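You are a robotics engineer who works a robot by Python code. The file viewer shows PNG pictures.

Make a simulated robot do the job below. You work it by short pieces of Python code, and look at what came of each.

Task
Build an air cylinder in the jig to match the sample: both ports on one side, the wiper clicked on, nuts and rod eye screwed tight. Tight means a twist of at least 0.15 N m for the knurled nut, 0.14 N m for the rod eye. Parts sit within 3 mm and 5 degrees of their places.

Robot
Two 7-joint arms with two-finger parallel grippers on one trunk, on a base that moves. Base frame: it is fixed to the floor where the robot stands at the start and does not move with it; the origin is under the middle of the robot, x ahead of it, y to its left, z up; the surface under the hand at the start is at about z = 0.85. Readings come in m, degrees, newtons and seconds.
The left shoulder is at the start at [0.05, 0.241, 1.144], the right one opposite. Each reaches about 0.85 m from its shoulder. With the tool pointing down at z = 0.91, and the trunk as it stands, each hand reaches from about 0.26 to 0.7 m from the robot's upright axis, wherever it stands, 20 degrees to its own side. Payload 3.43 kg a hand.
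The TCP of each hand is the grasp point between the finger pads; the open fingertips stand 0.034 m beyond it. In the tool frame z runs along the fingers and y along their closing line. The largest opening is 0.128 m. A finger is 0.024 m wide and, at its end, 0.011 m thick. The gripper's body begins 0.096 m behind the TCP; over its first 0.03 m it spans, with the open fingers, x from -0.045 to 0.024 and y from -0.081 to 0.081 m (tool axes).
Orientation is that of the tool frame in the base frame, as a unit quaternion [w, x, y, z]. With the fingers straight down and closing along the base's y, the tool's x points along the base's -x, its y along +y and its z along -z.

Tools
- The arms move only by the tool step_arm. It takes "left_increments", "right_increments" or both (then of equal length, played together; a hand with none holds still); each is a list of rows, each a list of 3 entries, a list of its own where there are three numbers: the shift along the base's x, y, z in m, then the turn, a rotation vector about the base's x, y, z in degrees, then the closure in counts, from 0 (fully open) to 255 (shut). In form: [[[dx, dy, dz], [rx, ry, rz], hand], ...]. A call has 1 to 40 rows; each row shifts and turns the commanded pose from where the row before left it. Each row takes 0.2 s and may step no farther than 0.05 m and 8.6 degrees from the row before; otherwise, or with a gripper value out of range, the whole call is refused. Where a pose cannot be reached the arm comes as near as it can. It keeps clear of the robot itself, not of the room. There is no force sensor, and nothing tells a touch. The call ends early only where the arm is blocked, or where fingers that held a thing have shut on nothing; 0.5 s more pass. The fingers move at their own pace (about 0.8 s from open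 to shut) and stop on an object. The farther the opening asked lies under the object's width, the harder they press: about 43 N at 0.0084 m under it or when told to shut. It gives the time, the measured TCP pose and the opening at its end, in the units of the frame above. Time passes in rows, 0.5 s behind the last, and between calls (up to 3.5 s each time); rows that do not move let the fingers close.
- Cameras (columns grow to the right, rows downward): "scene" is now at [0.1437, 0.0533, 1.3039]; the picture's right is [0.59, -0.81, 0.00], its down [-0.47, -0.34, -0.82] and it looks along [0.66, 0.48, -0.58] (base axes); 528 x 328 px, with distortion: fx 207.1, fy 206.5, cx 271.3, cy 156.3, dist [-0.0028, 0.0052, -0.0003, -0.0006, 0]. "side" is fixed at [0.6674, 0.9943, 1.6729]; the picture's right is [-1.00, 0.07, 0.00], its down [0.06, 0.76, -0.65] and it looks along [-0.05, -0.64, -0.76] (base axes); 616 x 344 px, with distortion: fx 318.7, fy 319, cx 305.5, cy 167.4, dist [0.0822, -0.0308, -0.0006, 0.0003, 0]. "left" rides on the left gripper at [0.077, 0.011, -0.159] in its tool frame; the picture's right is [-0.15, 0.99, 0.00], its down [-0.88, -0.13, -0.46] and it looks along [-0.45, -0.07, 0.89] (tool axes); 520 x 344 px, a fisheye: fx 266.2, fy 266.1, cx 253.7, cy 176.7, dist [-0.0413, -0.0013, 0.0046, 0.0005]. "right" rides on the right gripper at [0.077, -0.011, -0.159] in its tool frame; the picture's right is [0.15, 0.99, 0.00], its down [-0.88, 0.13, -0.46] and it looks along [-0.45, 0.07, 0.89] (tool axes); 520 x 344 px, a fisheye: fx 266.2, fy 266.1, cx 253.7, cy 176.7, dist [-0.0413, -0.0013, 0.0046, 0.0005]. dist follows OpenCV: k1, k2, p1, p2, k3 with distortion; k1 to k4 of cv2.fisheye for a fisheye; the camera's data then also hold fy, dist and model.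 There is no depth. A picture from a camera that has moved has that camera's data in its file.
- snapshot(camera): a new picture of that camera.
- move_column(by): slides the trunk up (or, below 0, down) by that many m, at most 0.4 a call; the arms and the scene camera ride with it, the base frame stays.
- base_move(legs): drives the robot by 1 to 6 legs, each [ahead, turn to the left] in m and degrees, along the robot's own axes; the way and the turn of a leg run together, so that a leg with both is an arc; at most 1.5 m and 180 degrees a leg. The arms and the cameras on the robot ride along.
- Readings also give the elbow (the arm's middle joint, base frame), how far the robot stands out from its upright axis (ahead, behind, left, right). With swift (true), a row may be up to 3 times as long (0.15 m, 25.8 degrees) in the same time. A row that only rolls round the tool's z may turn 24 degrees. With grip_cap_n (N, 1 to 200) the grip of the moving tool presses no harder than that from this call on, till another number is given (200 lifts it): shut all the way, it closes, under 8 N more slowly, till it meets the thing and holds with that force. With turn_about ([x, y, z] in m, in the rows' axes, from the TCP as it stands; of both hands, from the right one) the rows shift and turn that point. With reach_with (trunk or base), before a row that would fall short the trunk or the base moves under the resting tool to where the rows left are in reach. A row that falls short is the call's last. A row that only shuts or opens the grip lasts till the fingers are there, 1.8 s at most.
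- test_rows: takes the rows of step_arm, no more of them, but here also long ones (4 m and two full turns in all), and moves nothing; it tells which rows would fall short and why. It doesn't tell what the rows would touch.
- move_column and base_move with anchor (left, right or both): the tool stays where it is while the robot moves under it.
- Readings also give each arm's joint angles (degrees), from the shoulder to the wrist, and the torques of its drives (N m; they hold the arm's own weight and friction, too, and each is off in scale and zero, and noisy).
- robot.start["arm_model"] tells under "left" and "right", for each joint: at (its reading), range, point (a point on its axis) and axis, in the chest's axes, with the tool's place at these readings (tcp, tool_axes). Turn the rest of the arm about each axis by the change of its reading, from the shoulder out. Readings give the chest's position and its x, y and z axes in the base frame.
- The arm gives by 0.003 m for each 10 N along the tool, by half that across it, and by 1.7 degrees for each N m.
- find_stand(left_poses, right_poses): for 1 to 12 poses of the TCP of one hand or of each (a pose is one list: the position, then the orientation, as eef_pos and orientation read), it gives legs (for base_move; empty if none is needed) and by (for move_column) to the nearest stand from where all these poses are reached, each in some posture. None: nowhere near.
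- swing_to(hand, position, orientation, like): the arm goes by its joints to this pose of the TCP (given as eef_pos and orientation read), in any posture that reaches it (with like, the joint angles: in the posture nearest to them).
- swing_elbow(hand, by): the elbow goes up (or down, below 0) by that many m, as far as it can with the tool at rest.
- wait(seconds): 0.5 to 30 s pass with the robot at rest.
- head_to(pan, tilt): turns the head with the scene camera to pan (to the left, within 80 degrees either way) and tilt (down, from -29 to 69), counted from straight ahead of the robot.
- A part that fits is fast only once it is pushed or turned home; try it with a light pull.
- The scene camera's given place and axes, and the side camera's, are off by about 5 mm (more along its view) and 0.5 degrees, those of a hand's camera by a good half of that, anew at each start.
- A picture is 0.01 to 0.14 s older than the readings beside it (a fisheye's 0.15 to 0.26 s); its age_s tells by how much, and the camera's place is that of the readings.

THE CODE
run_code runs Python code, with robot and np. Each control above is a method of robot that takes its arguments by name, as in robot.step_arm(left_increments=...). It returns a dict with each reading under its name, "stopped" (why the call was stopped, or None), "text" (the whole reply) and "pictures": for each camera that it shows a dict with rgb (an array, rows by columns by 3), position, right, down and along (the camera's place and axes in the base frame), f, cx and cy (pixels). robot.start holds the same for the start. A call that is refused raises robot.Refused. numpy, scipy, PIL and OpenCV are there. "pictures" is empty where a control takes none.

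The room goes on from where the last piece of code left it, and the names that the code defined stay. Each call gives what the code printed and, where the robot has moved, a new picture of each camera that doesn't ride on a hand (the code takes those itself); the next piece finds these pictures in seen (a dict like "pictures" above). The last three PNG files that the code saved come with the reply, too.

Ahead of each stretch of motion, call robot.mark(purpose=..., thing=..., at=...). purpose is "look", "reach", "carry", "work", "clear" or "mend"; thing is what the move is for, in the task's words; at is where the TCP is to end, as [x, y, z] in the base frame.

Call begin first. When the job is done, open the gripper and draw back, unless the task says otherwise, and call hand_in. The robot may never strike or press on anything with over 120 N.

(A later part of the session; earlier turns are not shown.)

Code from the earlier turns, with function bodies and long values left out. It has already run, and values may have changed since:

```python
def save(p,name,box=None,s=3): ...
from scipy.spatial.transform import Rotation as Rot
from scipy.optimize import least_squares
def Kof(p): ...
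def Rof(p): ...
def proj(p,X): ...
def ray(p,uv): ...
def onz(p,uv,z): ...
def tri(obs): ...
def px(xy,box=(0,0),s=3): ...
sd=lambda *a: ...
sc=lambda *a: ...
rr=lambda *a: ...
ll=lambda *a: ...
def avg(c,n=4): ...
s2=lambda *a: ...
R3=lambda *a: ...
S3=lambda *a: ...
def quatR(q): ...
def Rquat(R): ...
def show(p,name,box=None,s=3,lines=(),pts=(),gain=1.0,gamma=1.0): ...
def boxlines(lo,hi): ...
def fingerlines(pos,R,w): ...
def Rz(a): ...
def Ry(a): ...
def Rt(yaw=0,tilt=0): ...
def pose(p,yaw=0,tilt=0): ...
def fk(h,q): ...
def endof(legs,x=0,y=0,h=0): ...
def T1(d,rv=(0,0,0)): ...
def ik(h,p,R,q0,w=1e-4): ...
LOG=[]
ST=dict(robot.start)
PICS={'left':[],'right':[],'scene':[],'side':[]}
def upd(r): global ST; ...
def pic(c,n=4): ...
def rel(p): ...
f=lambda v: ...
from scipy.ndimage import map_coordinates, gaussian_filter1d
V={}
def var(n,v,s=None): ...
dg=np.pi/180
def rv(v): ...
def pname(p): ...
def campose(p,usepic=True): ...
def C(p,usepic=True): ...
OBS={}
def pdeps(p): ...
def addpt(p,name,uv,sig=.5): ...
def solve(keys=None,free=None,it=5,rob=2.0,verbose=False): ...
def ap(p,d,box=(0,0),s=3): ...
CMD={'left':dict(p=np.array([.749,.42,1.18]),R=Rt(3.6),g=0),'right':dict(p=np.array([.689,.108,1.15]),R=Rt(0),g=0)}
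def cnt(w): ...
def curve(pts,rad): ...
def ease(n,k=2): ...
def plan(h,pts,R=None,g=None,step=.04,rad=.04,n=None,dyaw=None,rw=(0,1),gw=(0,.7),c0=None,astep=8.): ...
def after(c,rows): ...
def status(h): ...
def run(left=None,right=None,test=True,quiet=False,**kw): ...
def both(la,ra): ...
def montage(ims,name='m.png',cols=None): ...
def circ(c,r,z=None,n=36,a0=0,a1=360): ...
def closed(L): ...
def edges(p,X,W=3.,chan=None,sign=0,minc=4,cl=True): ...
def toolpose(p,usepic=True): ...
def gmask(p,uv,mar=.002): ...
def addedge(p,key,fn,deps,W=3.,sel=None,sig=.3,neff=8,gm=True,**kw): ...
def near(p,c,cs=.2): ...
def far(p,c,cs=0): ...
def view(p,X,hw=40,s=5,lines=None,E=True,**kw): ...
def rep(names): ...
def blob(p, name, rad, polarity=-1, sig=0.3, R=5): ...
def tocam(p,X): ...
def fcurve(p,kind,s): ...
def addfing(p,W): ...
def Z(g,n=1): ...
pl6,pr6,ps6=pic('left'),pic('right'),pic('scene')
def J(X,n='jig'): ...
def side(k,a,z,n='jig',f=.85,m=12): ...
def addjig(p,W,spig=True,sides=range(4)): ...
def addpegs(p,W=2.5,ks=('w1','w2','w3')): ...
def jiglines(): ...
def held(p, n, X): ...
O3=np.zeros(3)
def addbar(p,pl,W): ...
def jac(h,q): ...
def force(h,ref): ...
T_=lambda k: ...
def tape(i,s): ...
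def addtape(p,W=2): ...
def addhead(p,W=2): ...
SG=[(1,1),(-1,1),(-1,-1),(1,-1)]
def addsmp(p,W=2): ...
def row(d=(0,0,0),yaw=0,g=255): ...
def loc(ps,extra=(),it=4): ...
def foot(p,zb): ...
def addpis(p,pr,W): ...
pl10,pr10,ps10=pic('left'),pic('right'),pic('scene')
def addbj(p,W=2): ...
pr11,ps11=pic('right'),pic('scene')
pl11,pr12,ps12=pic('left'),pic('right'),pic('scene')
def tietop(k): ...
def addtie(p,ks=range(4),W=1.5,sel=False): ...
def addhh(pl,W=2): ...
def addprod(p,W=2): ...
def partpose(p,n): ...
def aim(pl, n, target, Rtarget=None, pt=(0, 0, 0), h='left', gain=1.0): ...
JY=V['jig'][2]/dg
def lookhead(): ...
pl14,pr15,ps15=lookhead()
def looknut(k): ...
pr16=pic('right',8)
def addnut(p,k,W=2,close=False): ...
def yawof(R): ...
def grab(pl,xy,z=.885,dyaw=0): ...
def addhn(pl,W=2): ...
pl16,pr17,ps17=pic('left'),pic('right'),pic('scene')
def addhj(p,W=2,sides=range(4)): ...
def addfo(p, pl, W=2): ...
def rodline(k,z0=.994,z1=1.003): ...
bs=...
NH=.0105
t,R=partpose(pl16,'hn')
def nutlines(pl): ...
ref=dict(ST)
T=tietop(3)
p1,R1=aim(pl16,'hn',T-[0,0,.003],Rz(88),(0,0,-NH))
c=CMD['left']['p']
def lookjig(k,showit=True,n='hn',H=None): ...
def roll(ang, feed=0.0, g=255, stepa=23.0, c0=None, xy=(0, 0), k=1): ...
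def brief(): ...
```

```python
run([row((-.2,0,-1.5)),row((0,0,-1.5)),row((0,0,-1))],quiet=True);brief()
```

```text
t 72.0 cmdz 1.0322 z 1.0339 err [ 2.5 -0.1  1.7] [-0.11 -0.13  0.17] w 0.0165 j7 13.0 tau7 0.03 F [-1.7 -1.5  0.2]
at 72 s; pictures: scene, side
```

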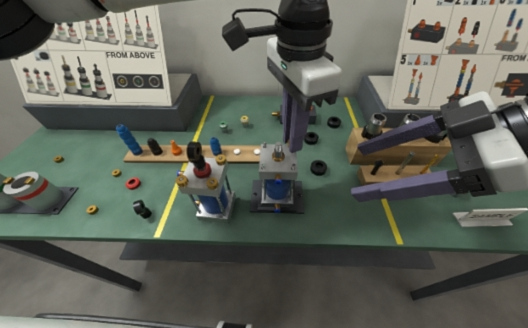

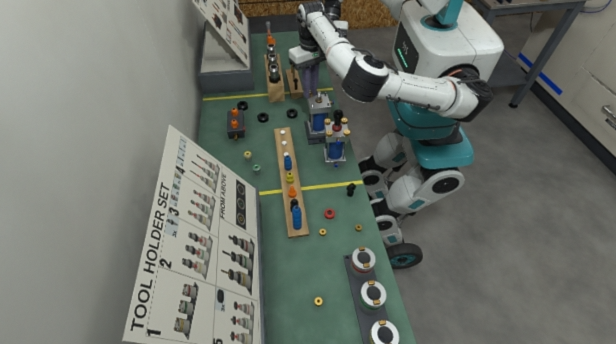

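```python
lookjig(3,False)
run(roll(178,2.0)+Z(255),quiet=True);brief()
pl17,pr18=lookjig(3)
```

```text
nut bottom - rod top mm [-0.1  0.4 -6. ] tool [0.5909 0.0959 1.0339] [ 0.41 -0.32] yaw -61.8 err [ 0.9 -0.   1.7]
t 74.2 cmdz 1.0302 z 1.0329 err [ 2.3 -1.4  2.7] [-0.04 -0.04  0.43] w 0.0165 j7 -162.6 tau7 -0.07 F [-2.8 -1.9 -4.8]
nut bottom - rod top mm [-0.4 -1.9 -6.9] tool [0.5913 0.093  1.0329] [ 0.11 -0.35] yaw 120.3 err [ 1.3 -2.9  2.7]
at 74 s; pictures: scene, side, m.png
```

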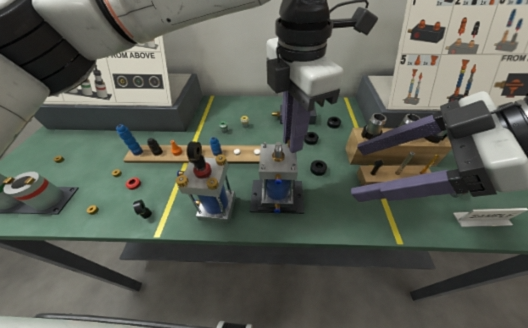

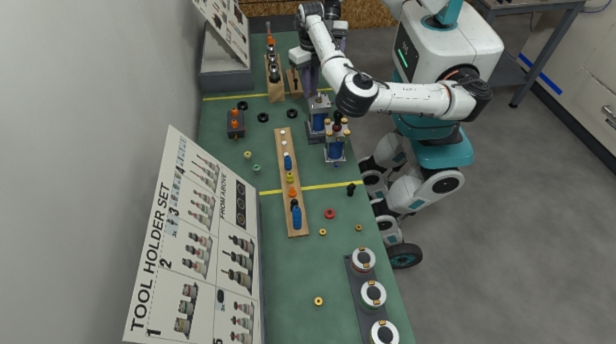

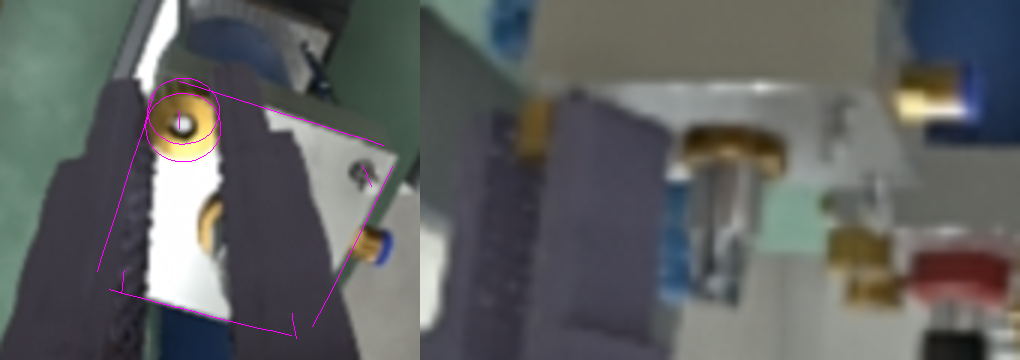

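```python
def regrip(zgrip,back=None,wopen=.026,zclear=1.035,xy=(0,0)):
    c=CMD['left'];g=cnt(wopen);back=back or min(332,163-ST['left_joint angles'][6])
    z0=ST['left_eef_pos'][2];zc=max(zclear,z0)
    rows=[row((0,0,(z0-c['p'][2])*1e3)),row(g=g),row((xy[0],xy[1],(zc-z0)*1e3),g=g)]
    rr=roll(-back,g=g)
    rows+=rr+[row((0,0,(zgrip-zc)*1e3),g=g),row(g=255)]
    return rows
PITCH=2.
zn=1.0329
rows=regrip(zn+.0005,xy=(0,.3))
run(rows,quiet=True);brief();plq=pic('left');addhn(plq);loc([plq],['hn']);rep(['hn'])
run(roll(330,PITCH*330/360+.8),quiet=True);brief()
pl17,pr18=lookjig(3)
```

```text
t 79.5 cmdz 1.0334 z 1.0333 err [ 2.3 -1.3 -0.1] [ 0.48  0.27 -0.04] w 0.0174 j7 153.1 tau7 0.0 F [-0.1  0.3  0.7]
hn [ 0.0006  0.      0.0254 -0.0013 -0.0001] [0.3 0.1 0.7 8.7 3.5]
t 83.1 cmdz 1.0308 z 1.0313 err [ 3.7 -1.7  0.5] [-0.18  0.19 -0.  ] w 0.0167 j7 -167.2 tau7 -0.05 F [-4.3 -0.6 -1.1]
nut bottom - rod top mm [ 2.6 -2.2 -8.9] tool [0.5938 0.0935 1.0309] [ 0.07 -0.4 ] yaw 115.5 err [ 3.8 -2.7  0.1]
at 83 s; pictures: scene, side, m.png
```

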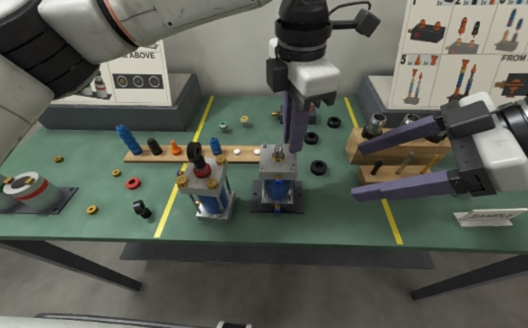

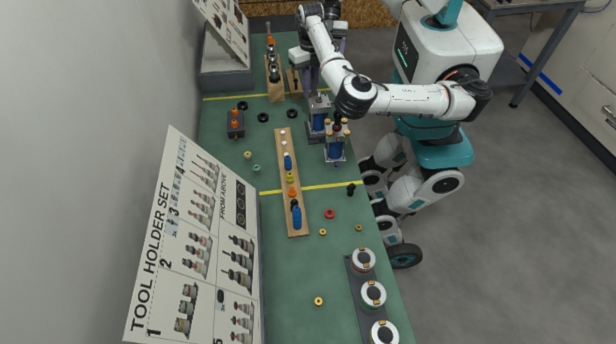

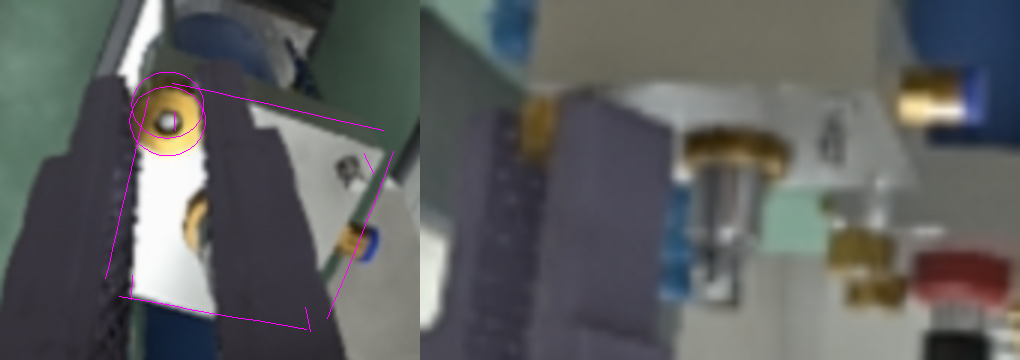

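```python
run(regrip(1.0313,back=330)+roll(330,2.5),quiet=True);brief()
run(regrip(1.0296,back=330),quiet=True);brief();tau0=ST['left_joint torques'][6]
tot=838
run(roll(150,1.5),quiet=True);brief();tot+=150
while ST['left_joint torques'][6]>-.2 and ST['left_joint angles'][6]>-148:
    run(roll(20,.11),quiet=True);tot+=20;print(tot,end=' ');brief()
```

```text
t 91.9 cmdz 1.0288 z 1.0311 err [ 2.9 -1.8  2.3] [-0.24  0.1   0.16] w 0.0173 j7 -167.1 tau7 -0.08 F [-3.1  1.5 -2.8]
t 97.3 cmdz 1.0296 z 1.0275 err [ 2.8 -0.7 -2.1] [0.39 0.03 0.13] w 0.0175 j7 153.5 tau7 -0.05 F [ 1.8 -0.1  1.5]
t 99.3 cmdz 1.0281 z 1.0273 err [ 2.6 -0.5 -0.8] [-0.46 -0.04  0.16] w 0.0176 j7 10.8 tau7 -0.14 F [-1.8  2.7  0.5]
1008 t 99.8 cmdz 1.0280 z 1.0279 err [ 1.9 -0.5 -0.1] [-0.33 -0.07  0.17] w 0.0176 j7 -8.8 tau7 -0.14 F [-0.7  0.6 -1.4]
1028 t 100.6 cmdz 1.0279 z 1.0279 err [ 1.8 -0.6  0. ] [-0.27  0.1  -0.12] w 0.0171 j7 -28.9 tau7 -0.13 F [-2.4  2.4  0.8]
1048 t 101.2 cmdz 1.0278 z 1.028 err [ 1.7 -0.6  0.2] [-0.34  0.29 -0.04] w 0.0166 j7 -48.3 tau7 -0.17 F [-2.5  2.3 -0.7]
1068 t 101.7 cmdz 1.0277 z 1.0279 err [ 1.6 -0.4  0.2] [-0.28  0.28  0.06] w 0.0166 j7 -68.1 tau7 -0.07 F [-2.   1.2  0.7]
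1088 t 102.5 cmdz 1.0275 z 1.0279 err [ 1.5 -0.3  0.4] [-0.11  0.16 -0.06] w 0.0165 j7 -88.1 tau7 -0.09 F [-0.4 -0.  -1.3]
1108 t 103.2 cmdz 1.0274 z 1.0278 err [ 1.5 -0.1  0.4] [0.   0.21 0.18] w 0.0165 j7 -107.4 tau7 -0.07 F [-2.3 -0.1 -0.9]
1128 t 103.8 cmdz 1.0273 z 1.0278 err [ 1.5 -0.   0.5] [0.03 0.36 0.3 ] w 0.0165 j7 -127.2 tau7 -0.11 F [-3.2 -0.4 -1.6]
1148 t 104.5 cmdz 1.0272 z 1.0287 err [ 1.4 -1.3  1.5] [ 0.32  0.41 -0.25] w 0.0165 j7 -147.4 tau7 -0.11 F [-2.6 -2.  -1.4]
1168 t 105.1 cmdz 1.0271 z 1.0286 err [ 1.6 -1.1  1.5] [ 0.45  0.34 -0.1 ] w 0.0165 j7 -167.2 tau7 -0.11 F [-2.8 -2.2 -1.3]
at 105 s; pictures: scene, side
```

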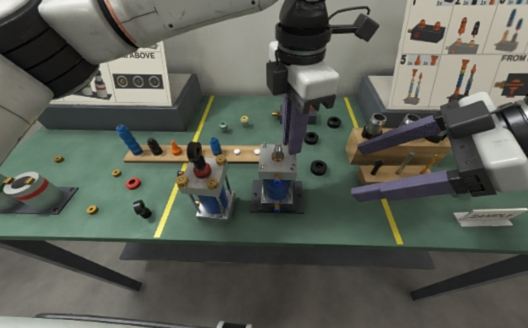

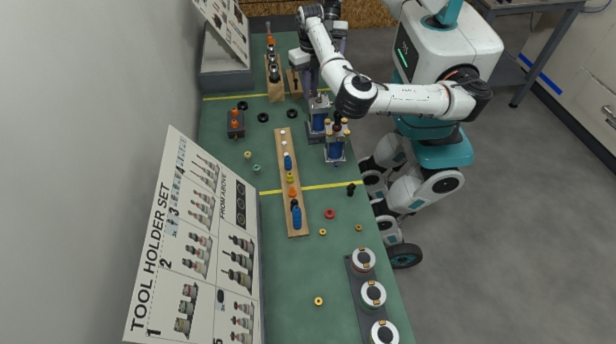

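```python
pl18,pr19,ps19=pic('left',8),pic('right',8),pic('scene',8)
u0=proj(C(pl18),tocam(pl18,np.array([[0,0,.0255]])))[0].astype(int);bx=(u0[0]-25,u0[1]-25,u0[0]+25,u0[1]+25)
print(ST['left_joint angles'],[(q['i'],q['rd']['t']) for q in PICS['left'][20:]])
montage([show(q,None,bx,6) for q in PICS['left'][23:]]+[view(q,tietop(3),(25,20),6,lines=[],gamma=.7) for q in PICS['right'][24:]]+[view(ps19,tietop(3),(25,20),6,lines=[],gamma=.7)],cols=5)
```

```text
[100.2, 10.2, -81.2, 85.9, 99.6, -101.3, -167.2] [(20, 67.1), (21, 68.4), (22, 71.2), (23, 72.0), (24, 74.2), (25, 79.5), (26, 83.1), (27, 105.1)]
at 105 s; pictures: m.png
```

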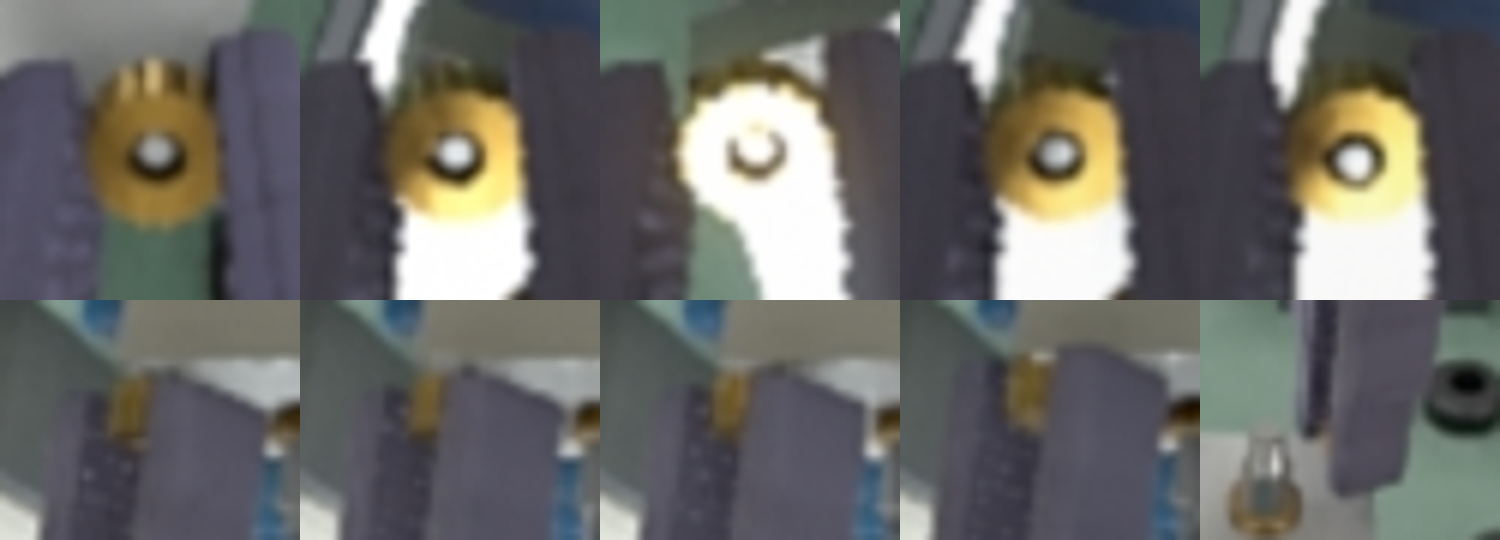

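```python
def tiph(p,X0,sel=None):
    q=C(p);c=np.array(X0,float)
    for W in(3,2,1.5):
        X=circ(c,.0094,n=48);E,N,ok=edges(p,X,W,minc=6)
        if sel is not None: ok&=sel(X,c)
        Y=onz(q,E[ok],c[2]);r=least_squares(lambda v:np.linalg.norm(Y[:,:2]-v[:2],axis=1)-v[2],[c[0],c[1],.0094],loss='cauchy',f_scale=2e-4,x_scale=1e-3).x;c[:2]=r[:2]
    zs=np.arange(-6,6.01,.1);B=p['f32'][...,2]
    sc=[map_coordinates(B,proj(q,np.r_[circ(c,.0007,c[2]+z*1e-3,8),circ(c,.0016,c[2]+z*1e-3,16)]).T[::-1],order=3).mean() for z in zs]
    return round(zs[np.argmax(sc)],1),round(r[2]*1e3,2)
def selx(p):
    ax=toolpose(p)[1][:,0];return lambda X,c:np.abs((X-c)@ax)>.005
for q in PICS['left'][22:]: print(q['i'],tiph(q,held(q,'hn',O3)[0],selx(q)))
ims=[]
for q,ks in((pr11,[3]),(pr10,[1,2,3]),(pl11,[0,3]),(pl6,[0,1,2,3]),(PICS['left'][1],[0,1,2]),(PICS['right'][2],[0,3])):
    for k in ks:
        X=J([.027*SG[k][0],.027*SG[k][1],.9965],'smp')[0];v=X-C(q)['position']
        print(pname(q),k,round(np.degrees(np.arccos(-v[2]/np.linalg.norm(v)))),tiph(q,X));ims.append(view(q,X,14,6,lines=[]))
montage(ims[:8]+[view(q,tietop(3),(14,14),12,lines=[closed(circ(tietop(3),.0094,z)) for z in(.992,1.002)],gamma=.7) for q in(PICS['right'][24],PICS['right'][25],PICS['right'][26],pr19)],cols=8)
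```

```text
22 (np.float64(-5.6), np.float64(9.2))
23 (np.float64(-3.4), np.float64(9.13))
24 (np.float64(-1.6), np.float64(8.9))
25 (np.float64(-2.9), np.float64(9.77))
26 (np.float64(-0.8), np.float64(8.89))
27 (np.float64(1.4), np.float64(8.97))
p_right15 3 48 (np.float64(1.1), np.float64(9.16))
p_right14 1 38 (np.float64(6.0), np.float64(9.45))
p_right14 2 30 (np.float64(1.2), np.float64(9.67))
p_right14 3 34 (np.float64(1.0), np.float64(9.19))
p_left15 0 32 (np.float64(1.5), np.float64(9.42))
p_left15 3 22 (np.float64(1.9), np.float64(9.32))
p_left7 0 26 (np.float64(6.0), np.float64(9.52))
p_left7 1 27 (np.float64(1.6), np.float64(9.24))
p_left7 2 18 (np.float64(1.7), np.float64(9.04))
p_left7 3 17 (np.float64(3.1), np.float64(9.68))
p_left1 0 22 (np.float64(0.3), np.float64(9.19))
p_left1 1 14 (np.float64(1.1), np.float64(9.05))
p_left1 2 20 (np.float64(1.1), np.float64(9.15))
p_right2 0 33 (np.float64(1.2), np.float64(9.43))
p_right2 3 26 (np.float64(2.0), np.float64(9.06))
at 105 s; pictures: m.png
```

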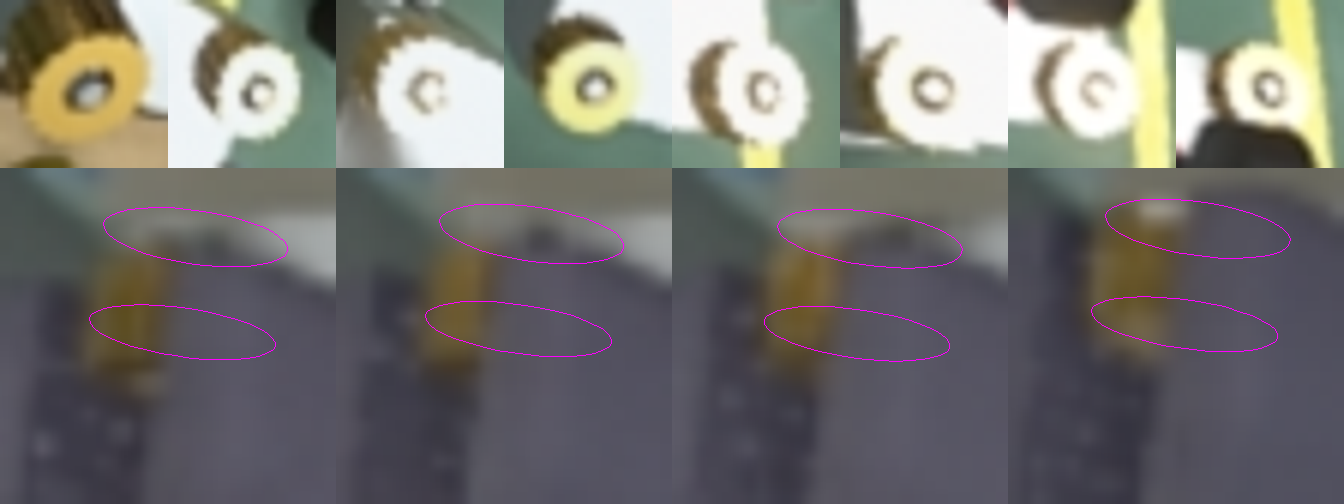

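```python
run(regrip(1.0292,back=330),quiet=True);brief()
run(roll(170,1.0),quiet=True);tot+=170;print(tot,end=' ');brief()
while ST['left_joint torques'][6]>-.25 and ST['left_joint angles'][6]>-130:
    run(roll(40,.11),quiet=True);tot+=40;print(tot,end=' ');brief()
pl19,pr20=pic('left',8),pic('right',8)
print(tiph(pl19,held(pl19,'hn',O3)[0],selx(pl19)))
montage([show(pl19,None,bx,6),view(pr20,tietop(3),(25,20),7,lines=[],gamma=.7)])
```

```text
t 110.4 cmdz 1.0292 z 1.0284 err [ 1.4 -0.2 -0.8] [-0.11 -0.11  0.45] w 0.0174 j7 153.8 tau7 -0.07 F [-2.4  1.1  1.3]
1338 t 112.7 cmdz 1.0282 z 1.0279 err [ 1.7 -0.7 -0.3] [-0.32 -0.07 -0.31] w 0.0174 j7 -9.4 tau7 -0.06 F [-1.8  2.9  0.2]
1378 t 113.5 cmdz 1.0281 z 1.0285 err [ 2.9 -1.6  0.4] [-0.07  0.04 -0.04] w 0.0173 j7 -48.5 tau7 -0.03 F [-1.8  0.2 -0. ]
1418 t 114.2 cmdz 1.0280 z 1.0284 err [ 2.9 -1.4  0.4] [-0.01  0.29  0.29] w 0.0173 j7 -87.9 tau7 -0.04 F [-2.4  0.   0.2]
1458 t 115.1 cmdz 1.0279 z 1.0282 err [ 2.8 -1.4  0.3] [0.19 0.56 0.41] w 0.0167 j7 -127.3 tau7 -0.2 F [-0.5 -2.1 -0.9]
1498 t 115.9 cmdz 1.0278 z 1.0283 err [ 2.5 -1.6  0.5] [0.17 0.11 0.67] w 0.0167 j7 -166.5 tau7 -0.31 F [-2.9 -2.8  0.1]
(np.float64(2.0), np.float64(8.96))
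at 117 s; pictures: scene, side, m.png
```

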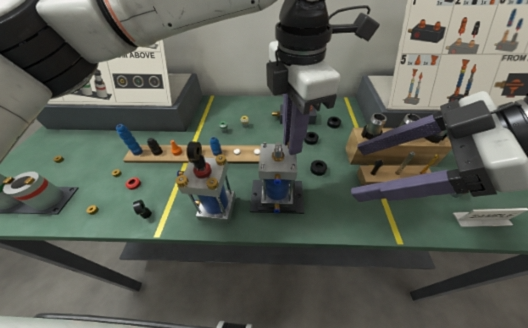

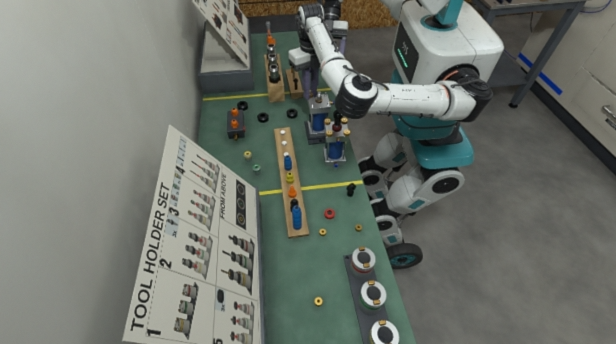

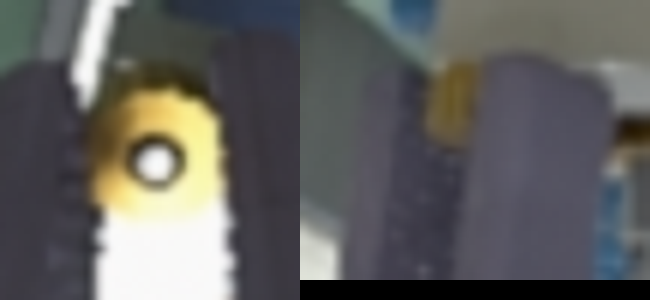

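```python
run(roll(3.5,0),quiet=True);brief()
print([ (s['t'],s['left_joint torques'][6]) for s in LOG[:26]])
```

```text
t 117.2 cmdz 1.0278 z 1.0282 err [ 2.5 -1.6  0.4] [-0.06  0.4   0.6 ] w 0.0167 j7 -170.1 tau7 -0.28 F [-2.  -0.8 -0.8]
[(4.8, -0.07), (9.3, -0.01), (10.7, -0.02), (13.3, 0.02), (13.9, -0.02), (17.1, -0.02), (20.1, -0.02), (21.7, -0.06), (24.2, -0.01), (25.8, 0.02), (27.3, -0.1), (29.0, -0.02), (30.3, -0.13), (31.4, -0.04), (37.7, -0.03), (39.2, -0.01), (41.2, -0.01), (44.7, 0.0), (49.8, -0.03), (51.7, -0.01), (53.4, -0.03), (54.5, -0.01), (56.4, 0.0), (57.5, -0.01), (60.8, -0.01), (62.9, -0.02)]
at 117 s; pictures: scene, side
```

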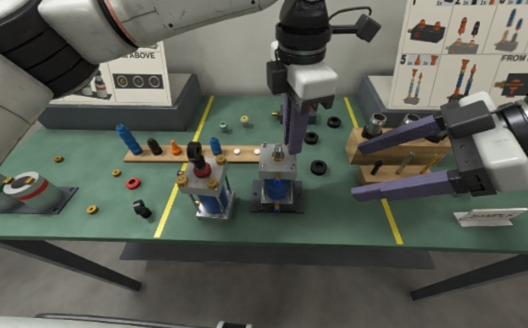

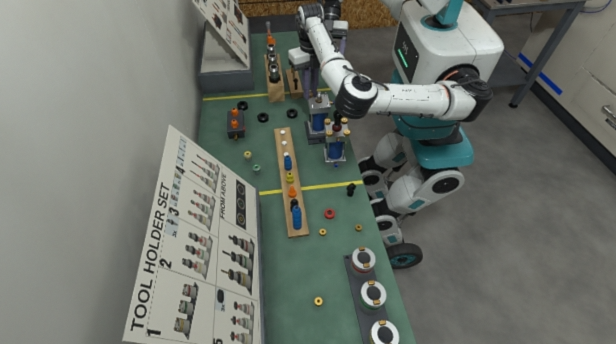

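```python
print('hose',tri([(C(PICS['scene'][2]),px((285,460))),(C(PICS['left'][2]),px((956,138))),(C(PICS['right'][2]),px((1424,434)))])[0])
YAW=yawof(CMD['left']['R'])-360
def leave_to(xy,yaw,z=.915,w=.042,thing='knurled nut',via=None,zg=.885):
    c=CMD['left']['p'];g=cnt(.026)
    robot.mark(purpose='clear',thing='knurled nut',at=[c[0],c[1],1.09])
    run([row(g=g)],quiet=True)
    robot.mark(purpose='reach',thing=thing,at=[xy[0],xy[1],zg])
    pts=[[c[0],c[1],1.095]]+(via or [(.605,.255,1.115)])+[(xy[0],xy[1],1.02),np.array([xy[0],xy[1],z])-[.0012,.0005,-.001]]
    rows=plan('left',pts,dyaw=yaw-YAW,g=cnt(w),gw=(.15,1),rw=(.08,.95),rad=.03,step=.045,astep=8.5)+Z(cnt(w),2)
    print(len(rows));run(rows)
def looknut(k,others=()):
    pl=pic('left')
    for W in(4,1.5):
        addtape(pl,W);addnut(pl,k,W,W<2)
        for o in others: addnut(pl,o,W)
        loc([pl])
    t,R=toolpose(pl);print('nut',V[k],'tool',t,R[:,2],'err',(t-CMD['left']['p'])*1e3,'res',np.std(OBS[(pname(pl),k+'o')]['f']())*.3);rep([pname(pl)])
    return pl
leave_to(V['nutB'],-30);YAW=-30
pl20=looknut('nutB',['nutC']);pr21=pic('right',8)
montage([view(pl20,V['nutB'],(60,50),3),view(pr21,V['prod']-[0.0,0,.025],(50,25),6,lines=[],gamma=.8)])
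```

```text
hose [0.661  0.5196 0.9541]
34
left t 125.0 cmd [0.5886 0.5422 0.916 ] err mm [ 3.3 -0.2 -0.1] deg [ 0.11 -0.11  0.09] w 0.0418 
   q [107.3, 73.8, -109.9, 96.8, 94.4, -86.6, -8.0] tau [9.28, -2.84, 6.18, -1.02, 0.01, -0.04, -0.06] chest z 1.1441
nut [0.5898 0.5427 0.8591] tool [0.5904 0.5408 0.9152] [-0.0042  0.0012 -1.    ] err [ 1.8172 -1.4826 -0.7972] res 0.1122109983922744
p_left29 [-1.3 -0.8  0.7] [-0.06  0.04 -0.02] [0.3 0.3 0.3]
at 125 s; pictures: scene, side, m.png
```

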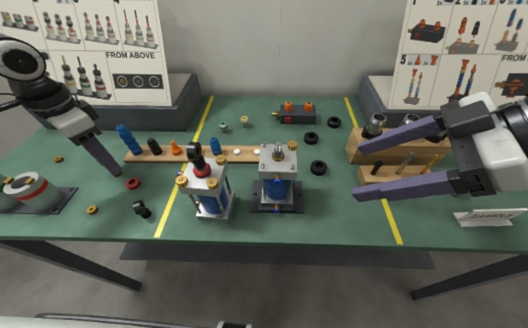

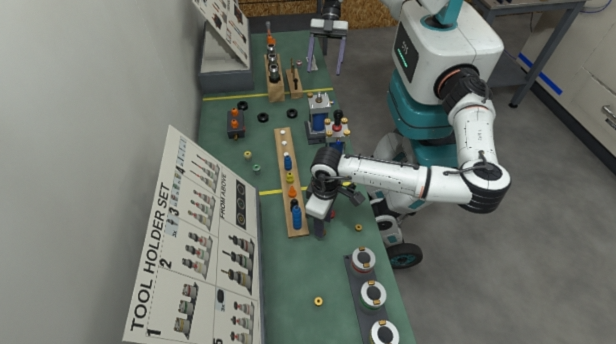

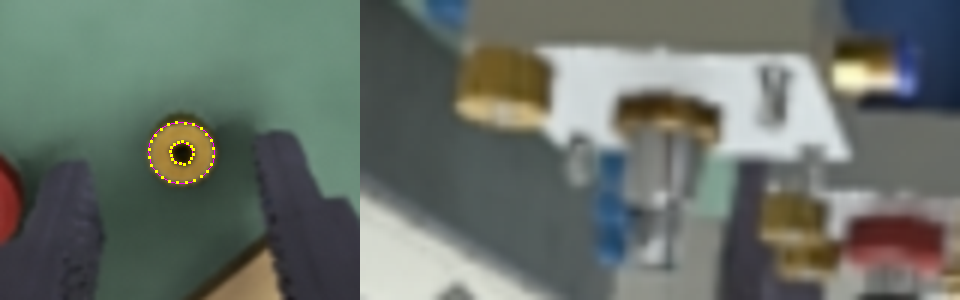

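```python
def inhand():
    pl=pic('left');V['hn'][:]=[0,0,.0256,0,0]
    for W in(2.5,1.5): addhn(pl,W);loc([pl],['hn'])
    rep(['hn'])
    for k in list(OBS):
        if k[1] in('hno','hni'): OBS.pop(k)
def coarse(p):
    campose(p);n=pname(p);g=p['f32'][...,[0,2]].mean(2);best=(-1e9,0,0)
    Xi=np.concatenate([side(k,V['hdG'][0]-.0008,V['hjz'][0],n='hj',m=20) for k in range(4)]);Xo=np.concatenate([side(k,V['hdG'][0]+.0008,V['hjz'][0],n='hj',m=20) for k in range(4)])
    q=C(p);ok=gmask(p,proj(q,Xi),.003);Xi,Xo=Xi[ok],Xo[ok]
    for dx in np.arange(-4,4.1,.5):
        for dy in np.arange(-4,4.1,.5):
            d=np.array([dx,dy,0])*1e-3;f=lambda X:map_coordinates(g,proj(q,X-d).T[::-1],order=1,mode='nearest')
            s=np.mean(np.clip(f(Xi)-f(Xo),-20,80))-.3*(dx*dx+dy*dy)
            best=max(best,(s,dx,dy))
    V[n][:2]+=np.array(best[1:])*1e-3;return best
DONE=[3]
def lookjig(k,showit=True):
    pl,pr=pic('left'),pic('right');b=coarse(pl)
    for W in(2,1.5):
        bs=[addhj(pl,W),addhj(pr,W+1,(2,3))];addtape(pl,W);addpegs(pl,ks=('w3',))
        for j in DONE:
            if j!=k: addedge(pl,'dn%d'%j,lambda j=j:circ(tietop(j),V['nutR'][0],V['hjz'][0]+.0101,n=24),['jig','tie','hjz','nutR'],W,chan=(1,0,-1),sign=-1,minc=8,neff=3,sel=far(pl,tietop(j),0))
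        addjig(pr,W+1,sides=(0,2,3));addpegs(pr,ks=('w1','w3'));addtape(pr,W)
        loc([pl,pr],bs)
    t,R=partpose(pl,'hn');tt,RR=toolpose(pl);rep([pname(pl)])
    print(np.round(b,1),'nut bottom - rod top mm',np.round((t+R@[0,0,-NH]-tietop(k))*1e3,1),'tool',tt,np.round(RR[:2,2]/dg,2),'yaw',round(yawof(RR),1),'err',np.round((tt-CMD['left']['p'])*1e3,1))
    if showit: montage([view(pl,(tietop(k)+[.563,.12,1.0])/2,(80,70),3.5,lines=nutlines(pl)),view(pr,V['prod']-[0.0,0,.025],(50,35),7,lines=nutlines(pl),gamma=.8)])
    return pl,pr
def carry_nut(k,yaw,via=None):
    global YAW
    assert .015<ST['left_gripper_width']<.022
    T=tietop(k);c=CMD['left']['p'];hov=np.array([T[0],T[1],1.0465])-[.0012,-.0007,0]
    rows=plan('left',[[c[0],c[1],1.04]]+(via or [(.615,.27,1.095)])+[(hov[0]+.012,hov[1],1.085),hov+[0,0,.02],hov],dyaw=yaw-YAW,rw=(.15,.93),rad=.04,step=.045,astep=8.5)+Z(255,2)
    robot.mark(purpose='carry',thing='knurled nut',at=[T[0],T[1],1.034]);run(rows);YAW=yaw
for k in list(OBS):
    if k[0] in('p_left24','p_left26'): OBS.pop(k)
grab(pl20,V['nutB'],z=.8855);inhand()
carry_nut(1,76,via=[(.61,.30,1.10),(.595,.17,1.095)])
pl21,pr22=lookjig(1)
```

```text
left t 127.1 cmd [0.5881 0.5442 0.8863] err mm [ 3.5 -0.1 -0.8] deg [-0.03 -0.19  0.09] w 0.0165 
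   q [103.6, 73.7, -110.8, 96.2, 93.0, -82.2, -8.4] tau [9.14, -2.63, 6.13, -0.96, -0.01, -0.04, -0.01] chest z 1.1441
hn [ 0.0004 -0.      0.0255 -0.0005 -0.    ] [0.3 0.1 0.7 8.6 3.5]
left t 131.2 cmd [0.5327 0.1463 1.0465] err mm [ 0.5 -0.8 -1.7] deg [0.07 0.14 0.19] w 0.0165 
   q [126.7, 20.3, -105.9, 104.5, 123.1, -80.5, 152.5] tau [10.95, 1.07, 5.13, -3.94, 0.05, -0.07, -0.07] chest z 1.1446
p_left31 [-1.9 -1.2  0.8] [ 0.   -0.    0.04] [0.3 0.3 0.5]
[57.3 -1.5 -1.5] nut bottom - rod top mm [-1.9 -1.7  5.2] tool [0.5321 0.1445 1.0451] [-0.04 -0.31] yaw 76.2 err [-0.6 -1.8 -1.4]
at 131 s; pictures: scene, side, m.png
```

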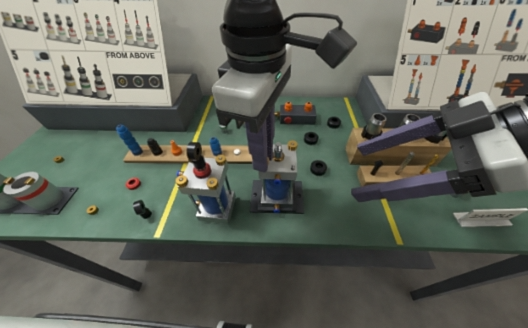

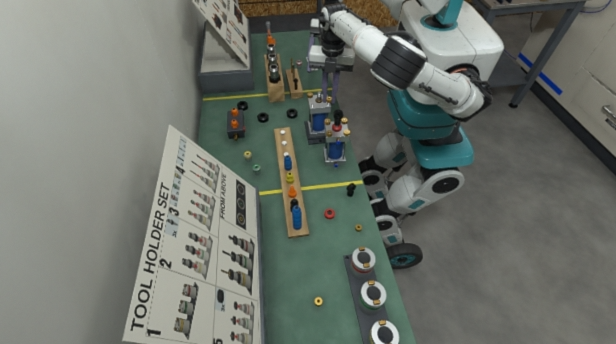

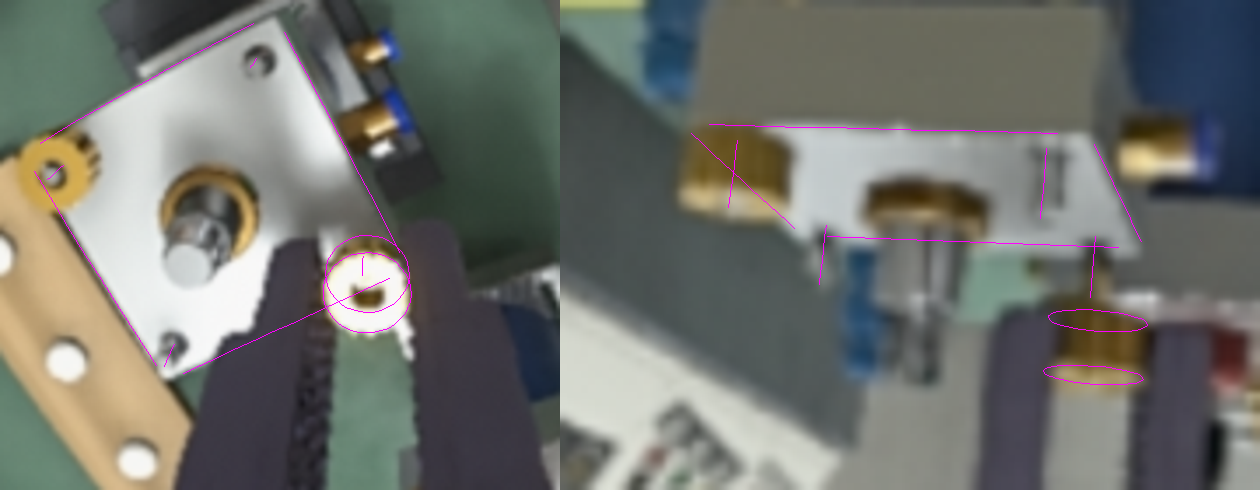

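```python
def seat(dx,dy,z=1.0322):
    global ref
    ref=dict(ST);c=CMD['left']['p'];e0=ST['left_eef_pos'][2]-c[2];p1=np.array([c[0]+dx*1e-3,c[1]+dy*1e-3,z])
    run(plan('left',[[p1[0],p1[1],c[2]-.001],p1],step=.0035,rad=.001),quiet=True);brief()
def regrip(zgrip,back,wopen=.025,zclear=1.035,un=1.,xy=(0,0)):
    c=CMD['left'];g=cnt(wopen);z0=c['p'][2]+un*1e-3;zc=max(zclear,z0)
    rr=roll(-back,g=g,xy=xy);rr[0][0][2]=zc-z0;rr[-1][0][2]=zgrip-zc
    return [row((0,0,un),g=g),row(g=g)]+rr+[row(g=255)]
seat(1.8,1.3)
if ST['left_eef_pos'][2]<1.0365:
    T=tietop(1);robot.mark(purpose='work',thing='knurled nut',at=[T[0],T[1],1.03])
    run(roll(326,.9)+Z(255),quiet=True);brief();tot=326
pl22,pr23=lookjig(1);print(tiph(pl22,held(pl22,'hn',O3)[0],selx(pl22)))
```

```text
t 132.8 cmdz 1.0322 z 1.0327 err [-0.1  0.1  0.5] [0.09 0.3  0.03] w 0.0165 j7 152.1 tau7 0.02 F [ 3.6 -0.8 -3.8]
t 136.3 cmdz 1.0313 z 1.0314 err [ 1.3 -0.5  0.1] [ 0.09  0.32 -0.05] w 0.0164 j7 -164.1 tau7 -0.05 F [ 2.5  1.1 -2.8]
p_left32 [-0.   1.4  0.6] [ 0.04 -0.    0.01] [0.3 0.4 0.7]
[22.5  0.5  2. ] nut bottom - rod top mm [ 1.8  2.2 -7. ] tool [0.5358 0.1483 1.0328] [-0.29 -0.22] yaw 110.2 err [1.3 0.7 1.5]
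(np.float64(-2.0), np.float64(9.23))
at 136 s; pictures: scene, side, m.png
```

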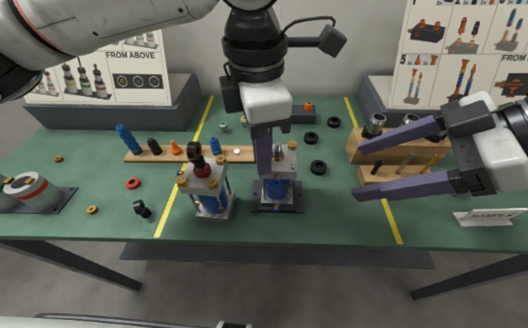

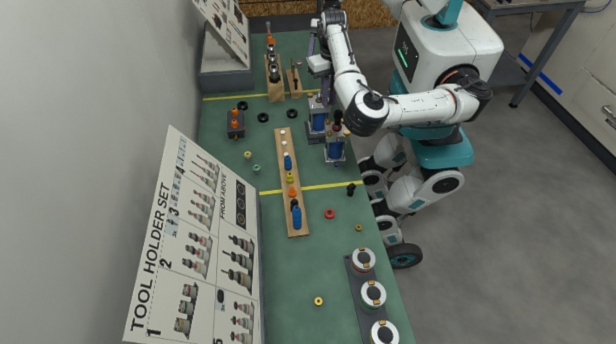

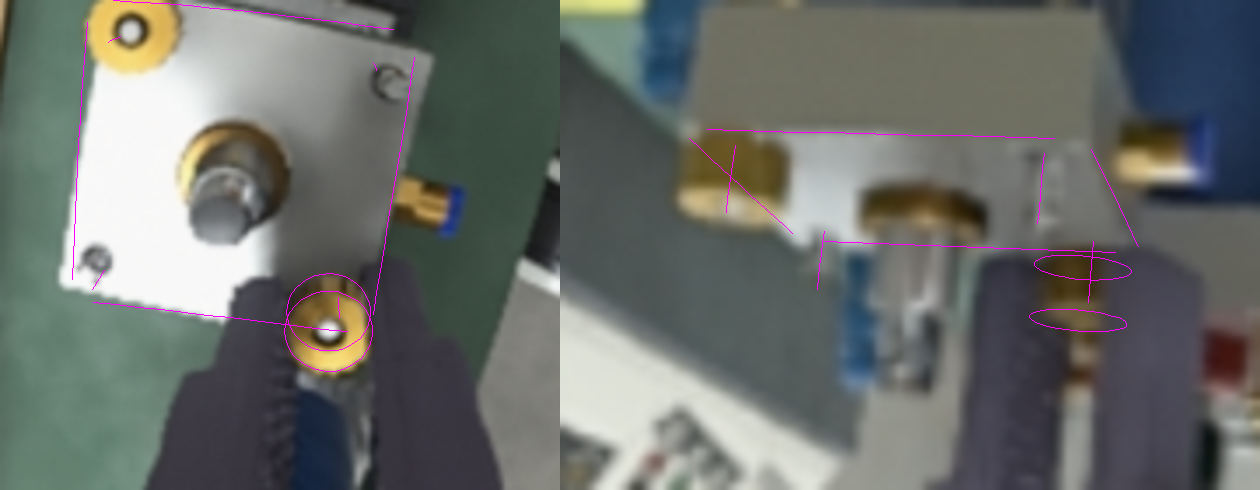

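```python
for k in list(OBS):
    if k[0]==pname(pl22): OBS.pop(k)
def screw_down(tot):
    for i in range(3):
        zg=1.0342-tot/360*1e-3
        run(regrip(zg,330,un=1. if i else 1.5)+roll(330,1.7),quiet=True);tot+=330;print(tot,end=' ');brief()
        if ST['left_joint torques'][6]<-.25: return tot
    zg=1.0342-tot/360*1e-3;a=1500-tot
    run(regrip(zg,290)+roll(a,1.2),quiet=True);tot+=a;print(tot,end=' ');brief()
    while ST['left_joint torques'][6]>-.27 and ST['left_joint angles'][6]>-140:
        run(roll(30,.05),quiet=True);tot+=30;print(tot,end=' ');brief()
    return tot
tot=screw_down(326)
pl23=pic('left');print(tiph(pl23,held(pl23,'hn',O3)[0],selx(pl23)))
```

```text
Traceback (most recent call last):
  File "code59", line 14, in <module>
    tot=screw_down(326)
  File "code59", line 7, in screw_down
    run(regrip(zg,330,un=1. if i else 1.5)+roll(330,1.7),quiet=True);tot+=330;print(tot,end=' ');brief()
    ~~~^^^^^^^^^^^^^^^^^^^^^^^^^^^^^^^^^^^^^^^^^^^^^^^^^^^^^^^^^^^^^
  File "code14", line 42, in run
    r=upd(robot.step_arm(**a,**kw))
          ~~~~~~~~~~~~~~^^^^^^^^^^
Refused: row 3 steps farther than a row can; nothing moved
at 136 s; pictures: scene, side
```

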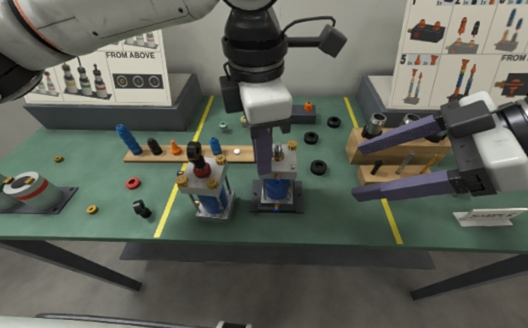

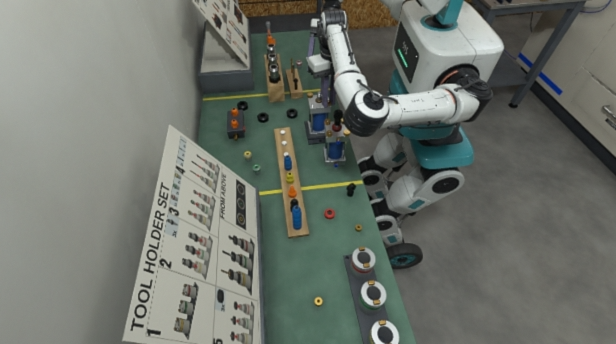

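```python
def regrip(zgrip,back,wopen=.025,zclear=1.035,un=1.,xy=(0,0)):
    c=CMD['left'];g=cnt(wopen);z0=c['p'][2]+un*1e-3;zc=max(zclear,z0);r8=(-8*c['R'][:,2]).tolist()
    return [row((0,0,un),g=g),row(g=g),[[xy[0]*1e-3,xy[1]*1e-3,zc-z0],r8,g]]+roll(-(back-16),g=g,k=0)+[[[0.,0.,zgrip-zc],r8,g],row(g=255)]
tot=screw_down(326)
pl23=pic('left');print(tiph(pl23,held(pl23,'hn',O3)[0],selx(pl23)))
```

```text
656 t 144.4 cmdz 1.0316 z 1.0319 err [ 1.8 -0.7  0.3] [-0.    0.39  0.04] w 0.018 j7 -164.4 tau7 -0.05 F [0.8 1.8 1.7]
986 t 152.8 cmdz 1.0307 z 1.0315 err [ 1.9 -0.2  0.8] [-0.03  0.54 -0.05] w 0.018 j7 -164.5 tau7 -0.05 F [4.  0.2 0.3]
1316 t 161.3 cmdz 1.0298 z 1.0298 err [ 2.1 -0.5  0. ] [0.29 0.6  0.36] w 0.0165 j7 -164.0 tau7 -0.19 F [ 2.5 -1.3 -0. ]
1500 t 167.9 cmdz 1.0293 z 1.0289 err [ 1.6 -0.3 -0.4] [-0.24  0.22  0.36] w 0.0178 j7 -59.8 tau7 -0.33 F [ 2.6 -0.2 -2.5]
(np.float64(0.4), np.float64(9.14))
at 168 s; pictures: scene, side
```

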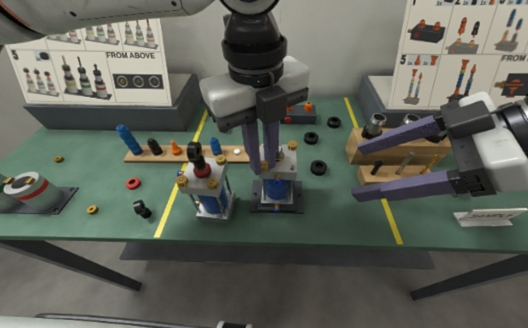

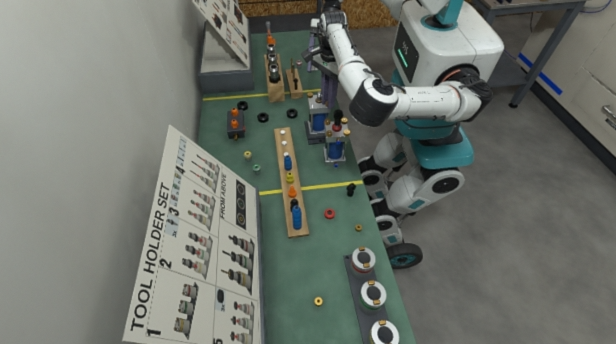

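```python
pr24,ps24=pic('right',8),pic('scene',8)
montage([show(pl23,None,bx,7),view(pr24,V['prod']-[0.0,0,.025],(50,25),7,lines=[],gamma=.7),view(ps24,V['prod']-[0.0,0,.025],(30,25),7,lines=[],gamma=.7)])
```

```text
at 168 s; pictures: m.png
```

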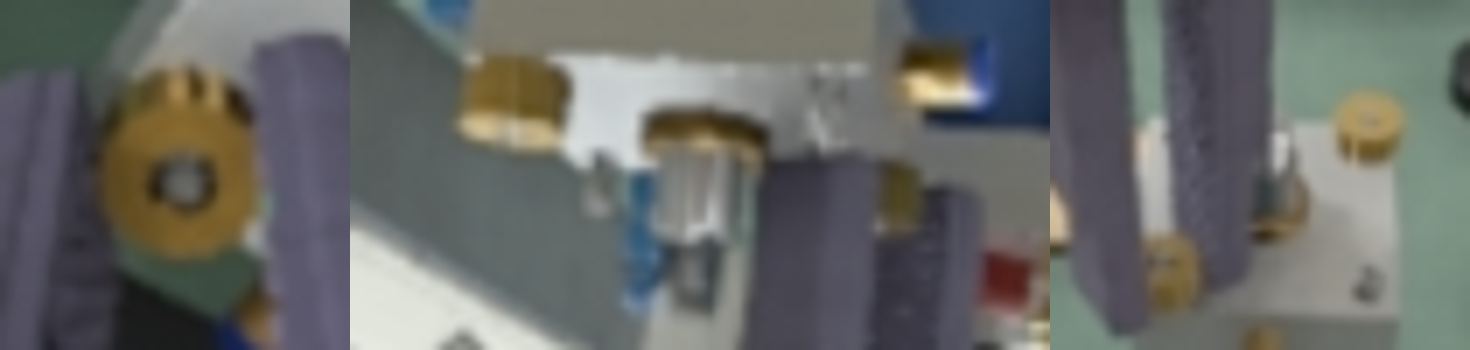

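```python
run(roll(40,.05),quiet=True);brief()
pl24=pic('left');show(pl24,'m.png',bx,7)
```

```text
t 168.6 cmdz 1.0293 z 1.0288 err [ 3.4 -2.4 -0.5] [-0.15  0.05  0.91] w 0.0177 j7 -98.5 tau7 -0.47 F [-3.3  3.7 -0.1]
at 169 s; pictures: scene, side, m.png
```

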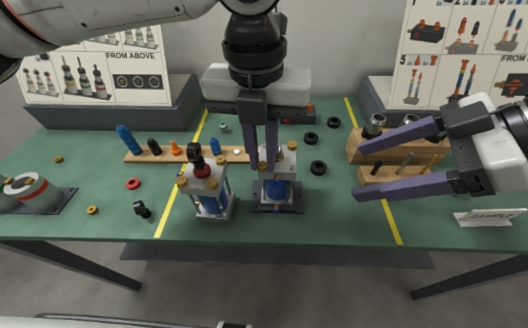

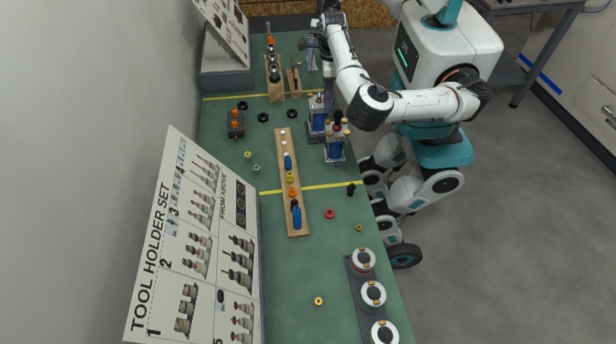

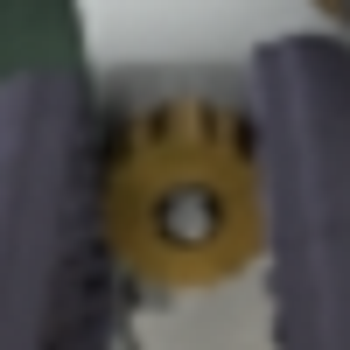

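```python
DONE=[3,1];YAW=-184;print(yawof(CMD['left']['R']))
leave_to(V['nutC'],-50,via=[(.532,.185,1.135),(.51,.34,1.135)]);YAW=-50
pl25=looknut('nutC',['nutB']);pr25=pic('right',8)
montage([view(pl25,V['nutC'],(60,50),3),view(pr25,V['prod']-[0.0,0,.025],(50,25),6,lines=[],gamma=.8)])
```

```text
176.00038812331596
23
left t 174.1 cmd [0.4842 0.5351 0.916 ] err mm [ 1.8 -1.6  0.5] deg [-0.07 -0.26  0.2 ] w 0.0422 
   q [103.3, 93.1, -101.2, 120.3, 90.2, -91.8, -22.6] tau [4.75, -2.62, 5.62, -0.72, 0.0, 0.06, -0.04] chest z 1.1445
nut [0.4854 0.5356 0.8591] tool [0.4859 0.5332 0.9167] [ 0.0064  0.0015 -1.    ] err [ 1.6409 -1.8487  0.6856] res 0.17592270221254777
p_left35 [-0.3 -0.5  0. ] [-0.01  0.01 -0.01] [0.4 0.4 0.8]
at 174 s; pictures: scene, side, m.png
```

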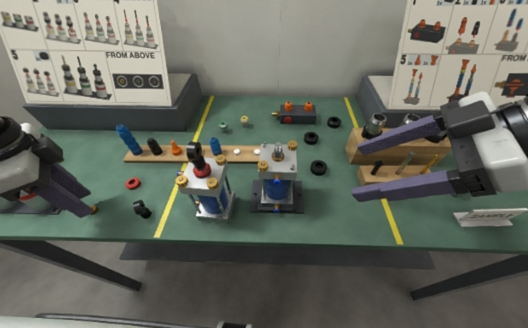

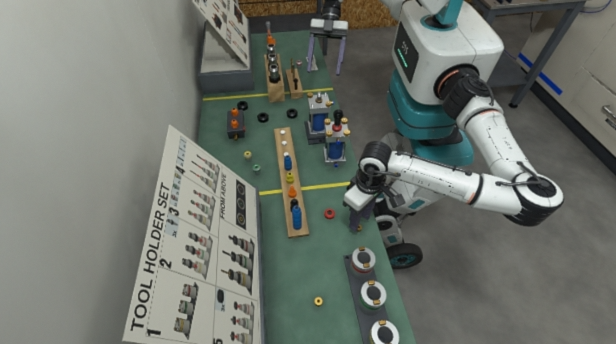

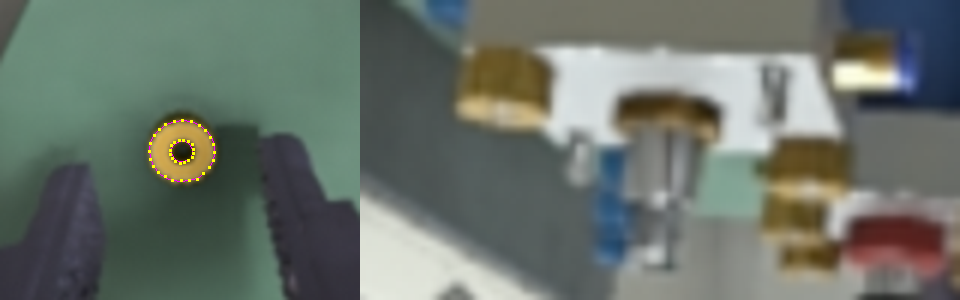

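```python
grab(pl25,V['nutC'],z=.8855);inhand()
def carry_nut(k,yaw,via,zup=1.04,zin=1.085):
    global YAW
    assert .015<ST['left_gripper_width']<.022
    T=tietop(k);c=CMD['left']['p'];hov=np.array([T[0],T[1],1.0465])-[.0005,-.0015,0]
    rows=plan('left',[[c[0],c[1],zup]]+via+[(hov[0],hov[1],zin),hov],dyaw=yaw-YAW,rw=(.12,.93),rad=.04,step=.045,astep=8.5)+Z(255,2)
    robot.mark(purpose='carry',thing='knurled nut',at=[T[0],T[1],1.034]);run(rows);YAW=yaw
carry_nut(2,75,[(.53,.36,1.135),(.54,.20,1.135)],zup=1.0,zin=1.10)
pl26,pr26=lookjig(2)
```

```text
left t 176.2 cmd [0.4836 0.5374 0.8848] err mm [ 1.3 -0.7 -0.3] deg [-0.17 -0.21  0.2 ] w 0.0165 
   q [99.4, 93.5, -103.8, 120.0, 87.1, -86.1, -23.2] tau [4.85, -1.95, 5.65, -0.51, -0.02, -0.04, -0.02] chest z 1.1445
hn [-0.0014 -0.      0.0254 -0.0001 -0.    ] [0.3 0.1 0.7 8.6 3.5]
left t 180.9 cmd [0.5369 0.093  1.0465] err mm [ 0.1  0.8 -3.5] deg [0.52 0.11 0.04] w 0.0165 
   q [125.4, 10.4, -104.9, 95.9, 124.6, -80.9, 152.8] tau [11.57, 2.37, 5.23, -3.68, 0.08, -0.03, -0.07] chest z 1.1446
p_left37 [-0.2 -0.7 -0.1] [-0.02 -0.   -0.  ] [0.4 0.4 0.5]
[45.4  0.5 -1.5] nut bottom - rod top mm [0.1 2.9 3.4] tool [0.5374 0.0929 1.0432] [-0.42  0.33] yaw 75.1 err [ 0.5 -0.1 -3.3]
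at 181 s; pictures: scene, side, m.png
```

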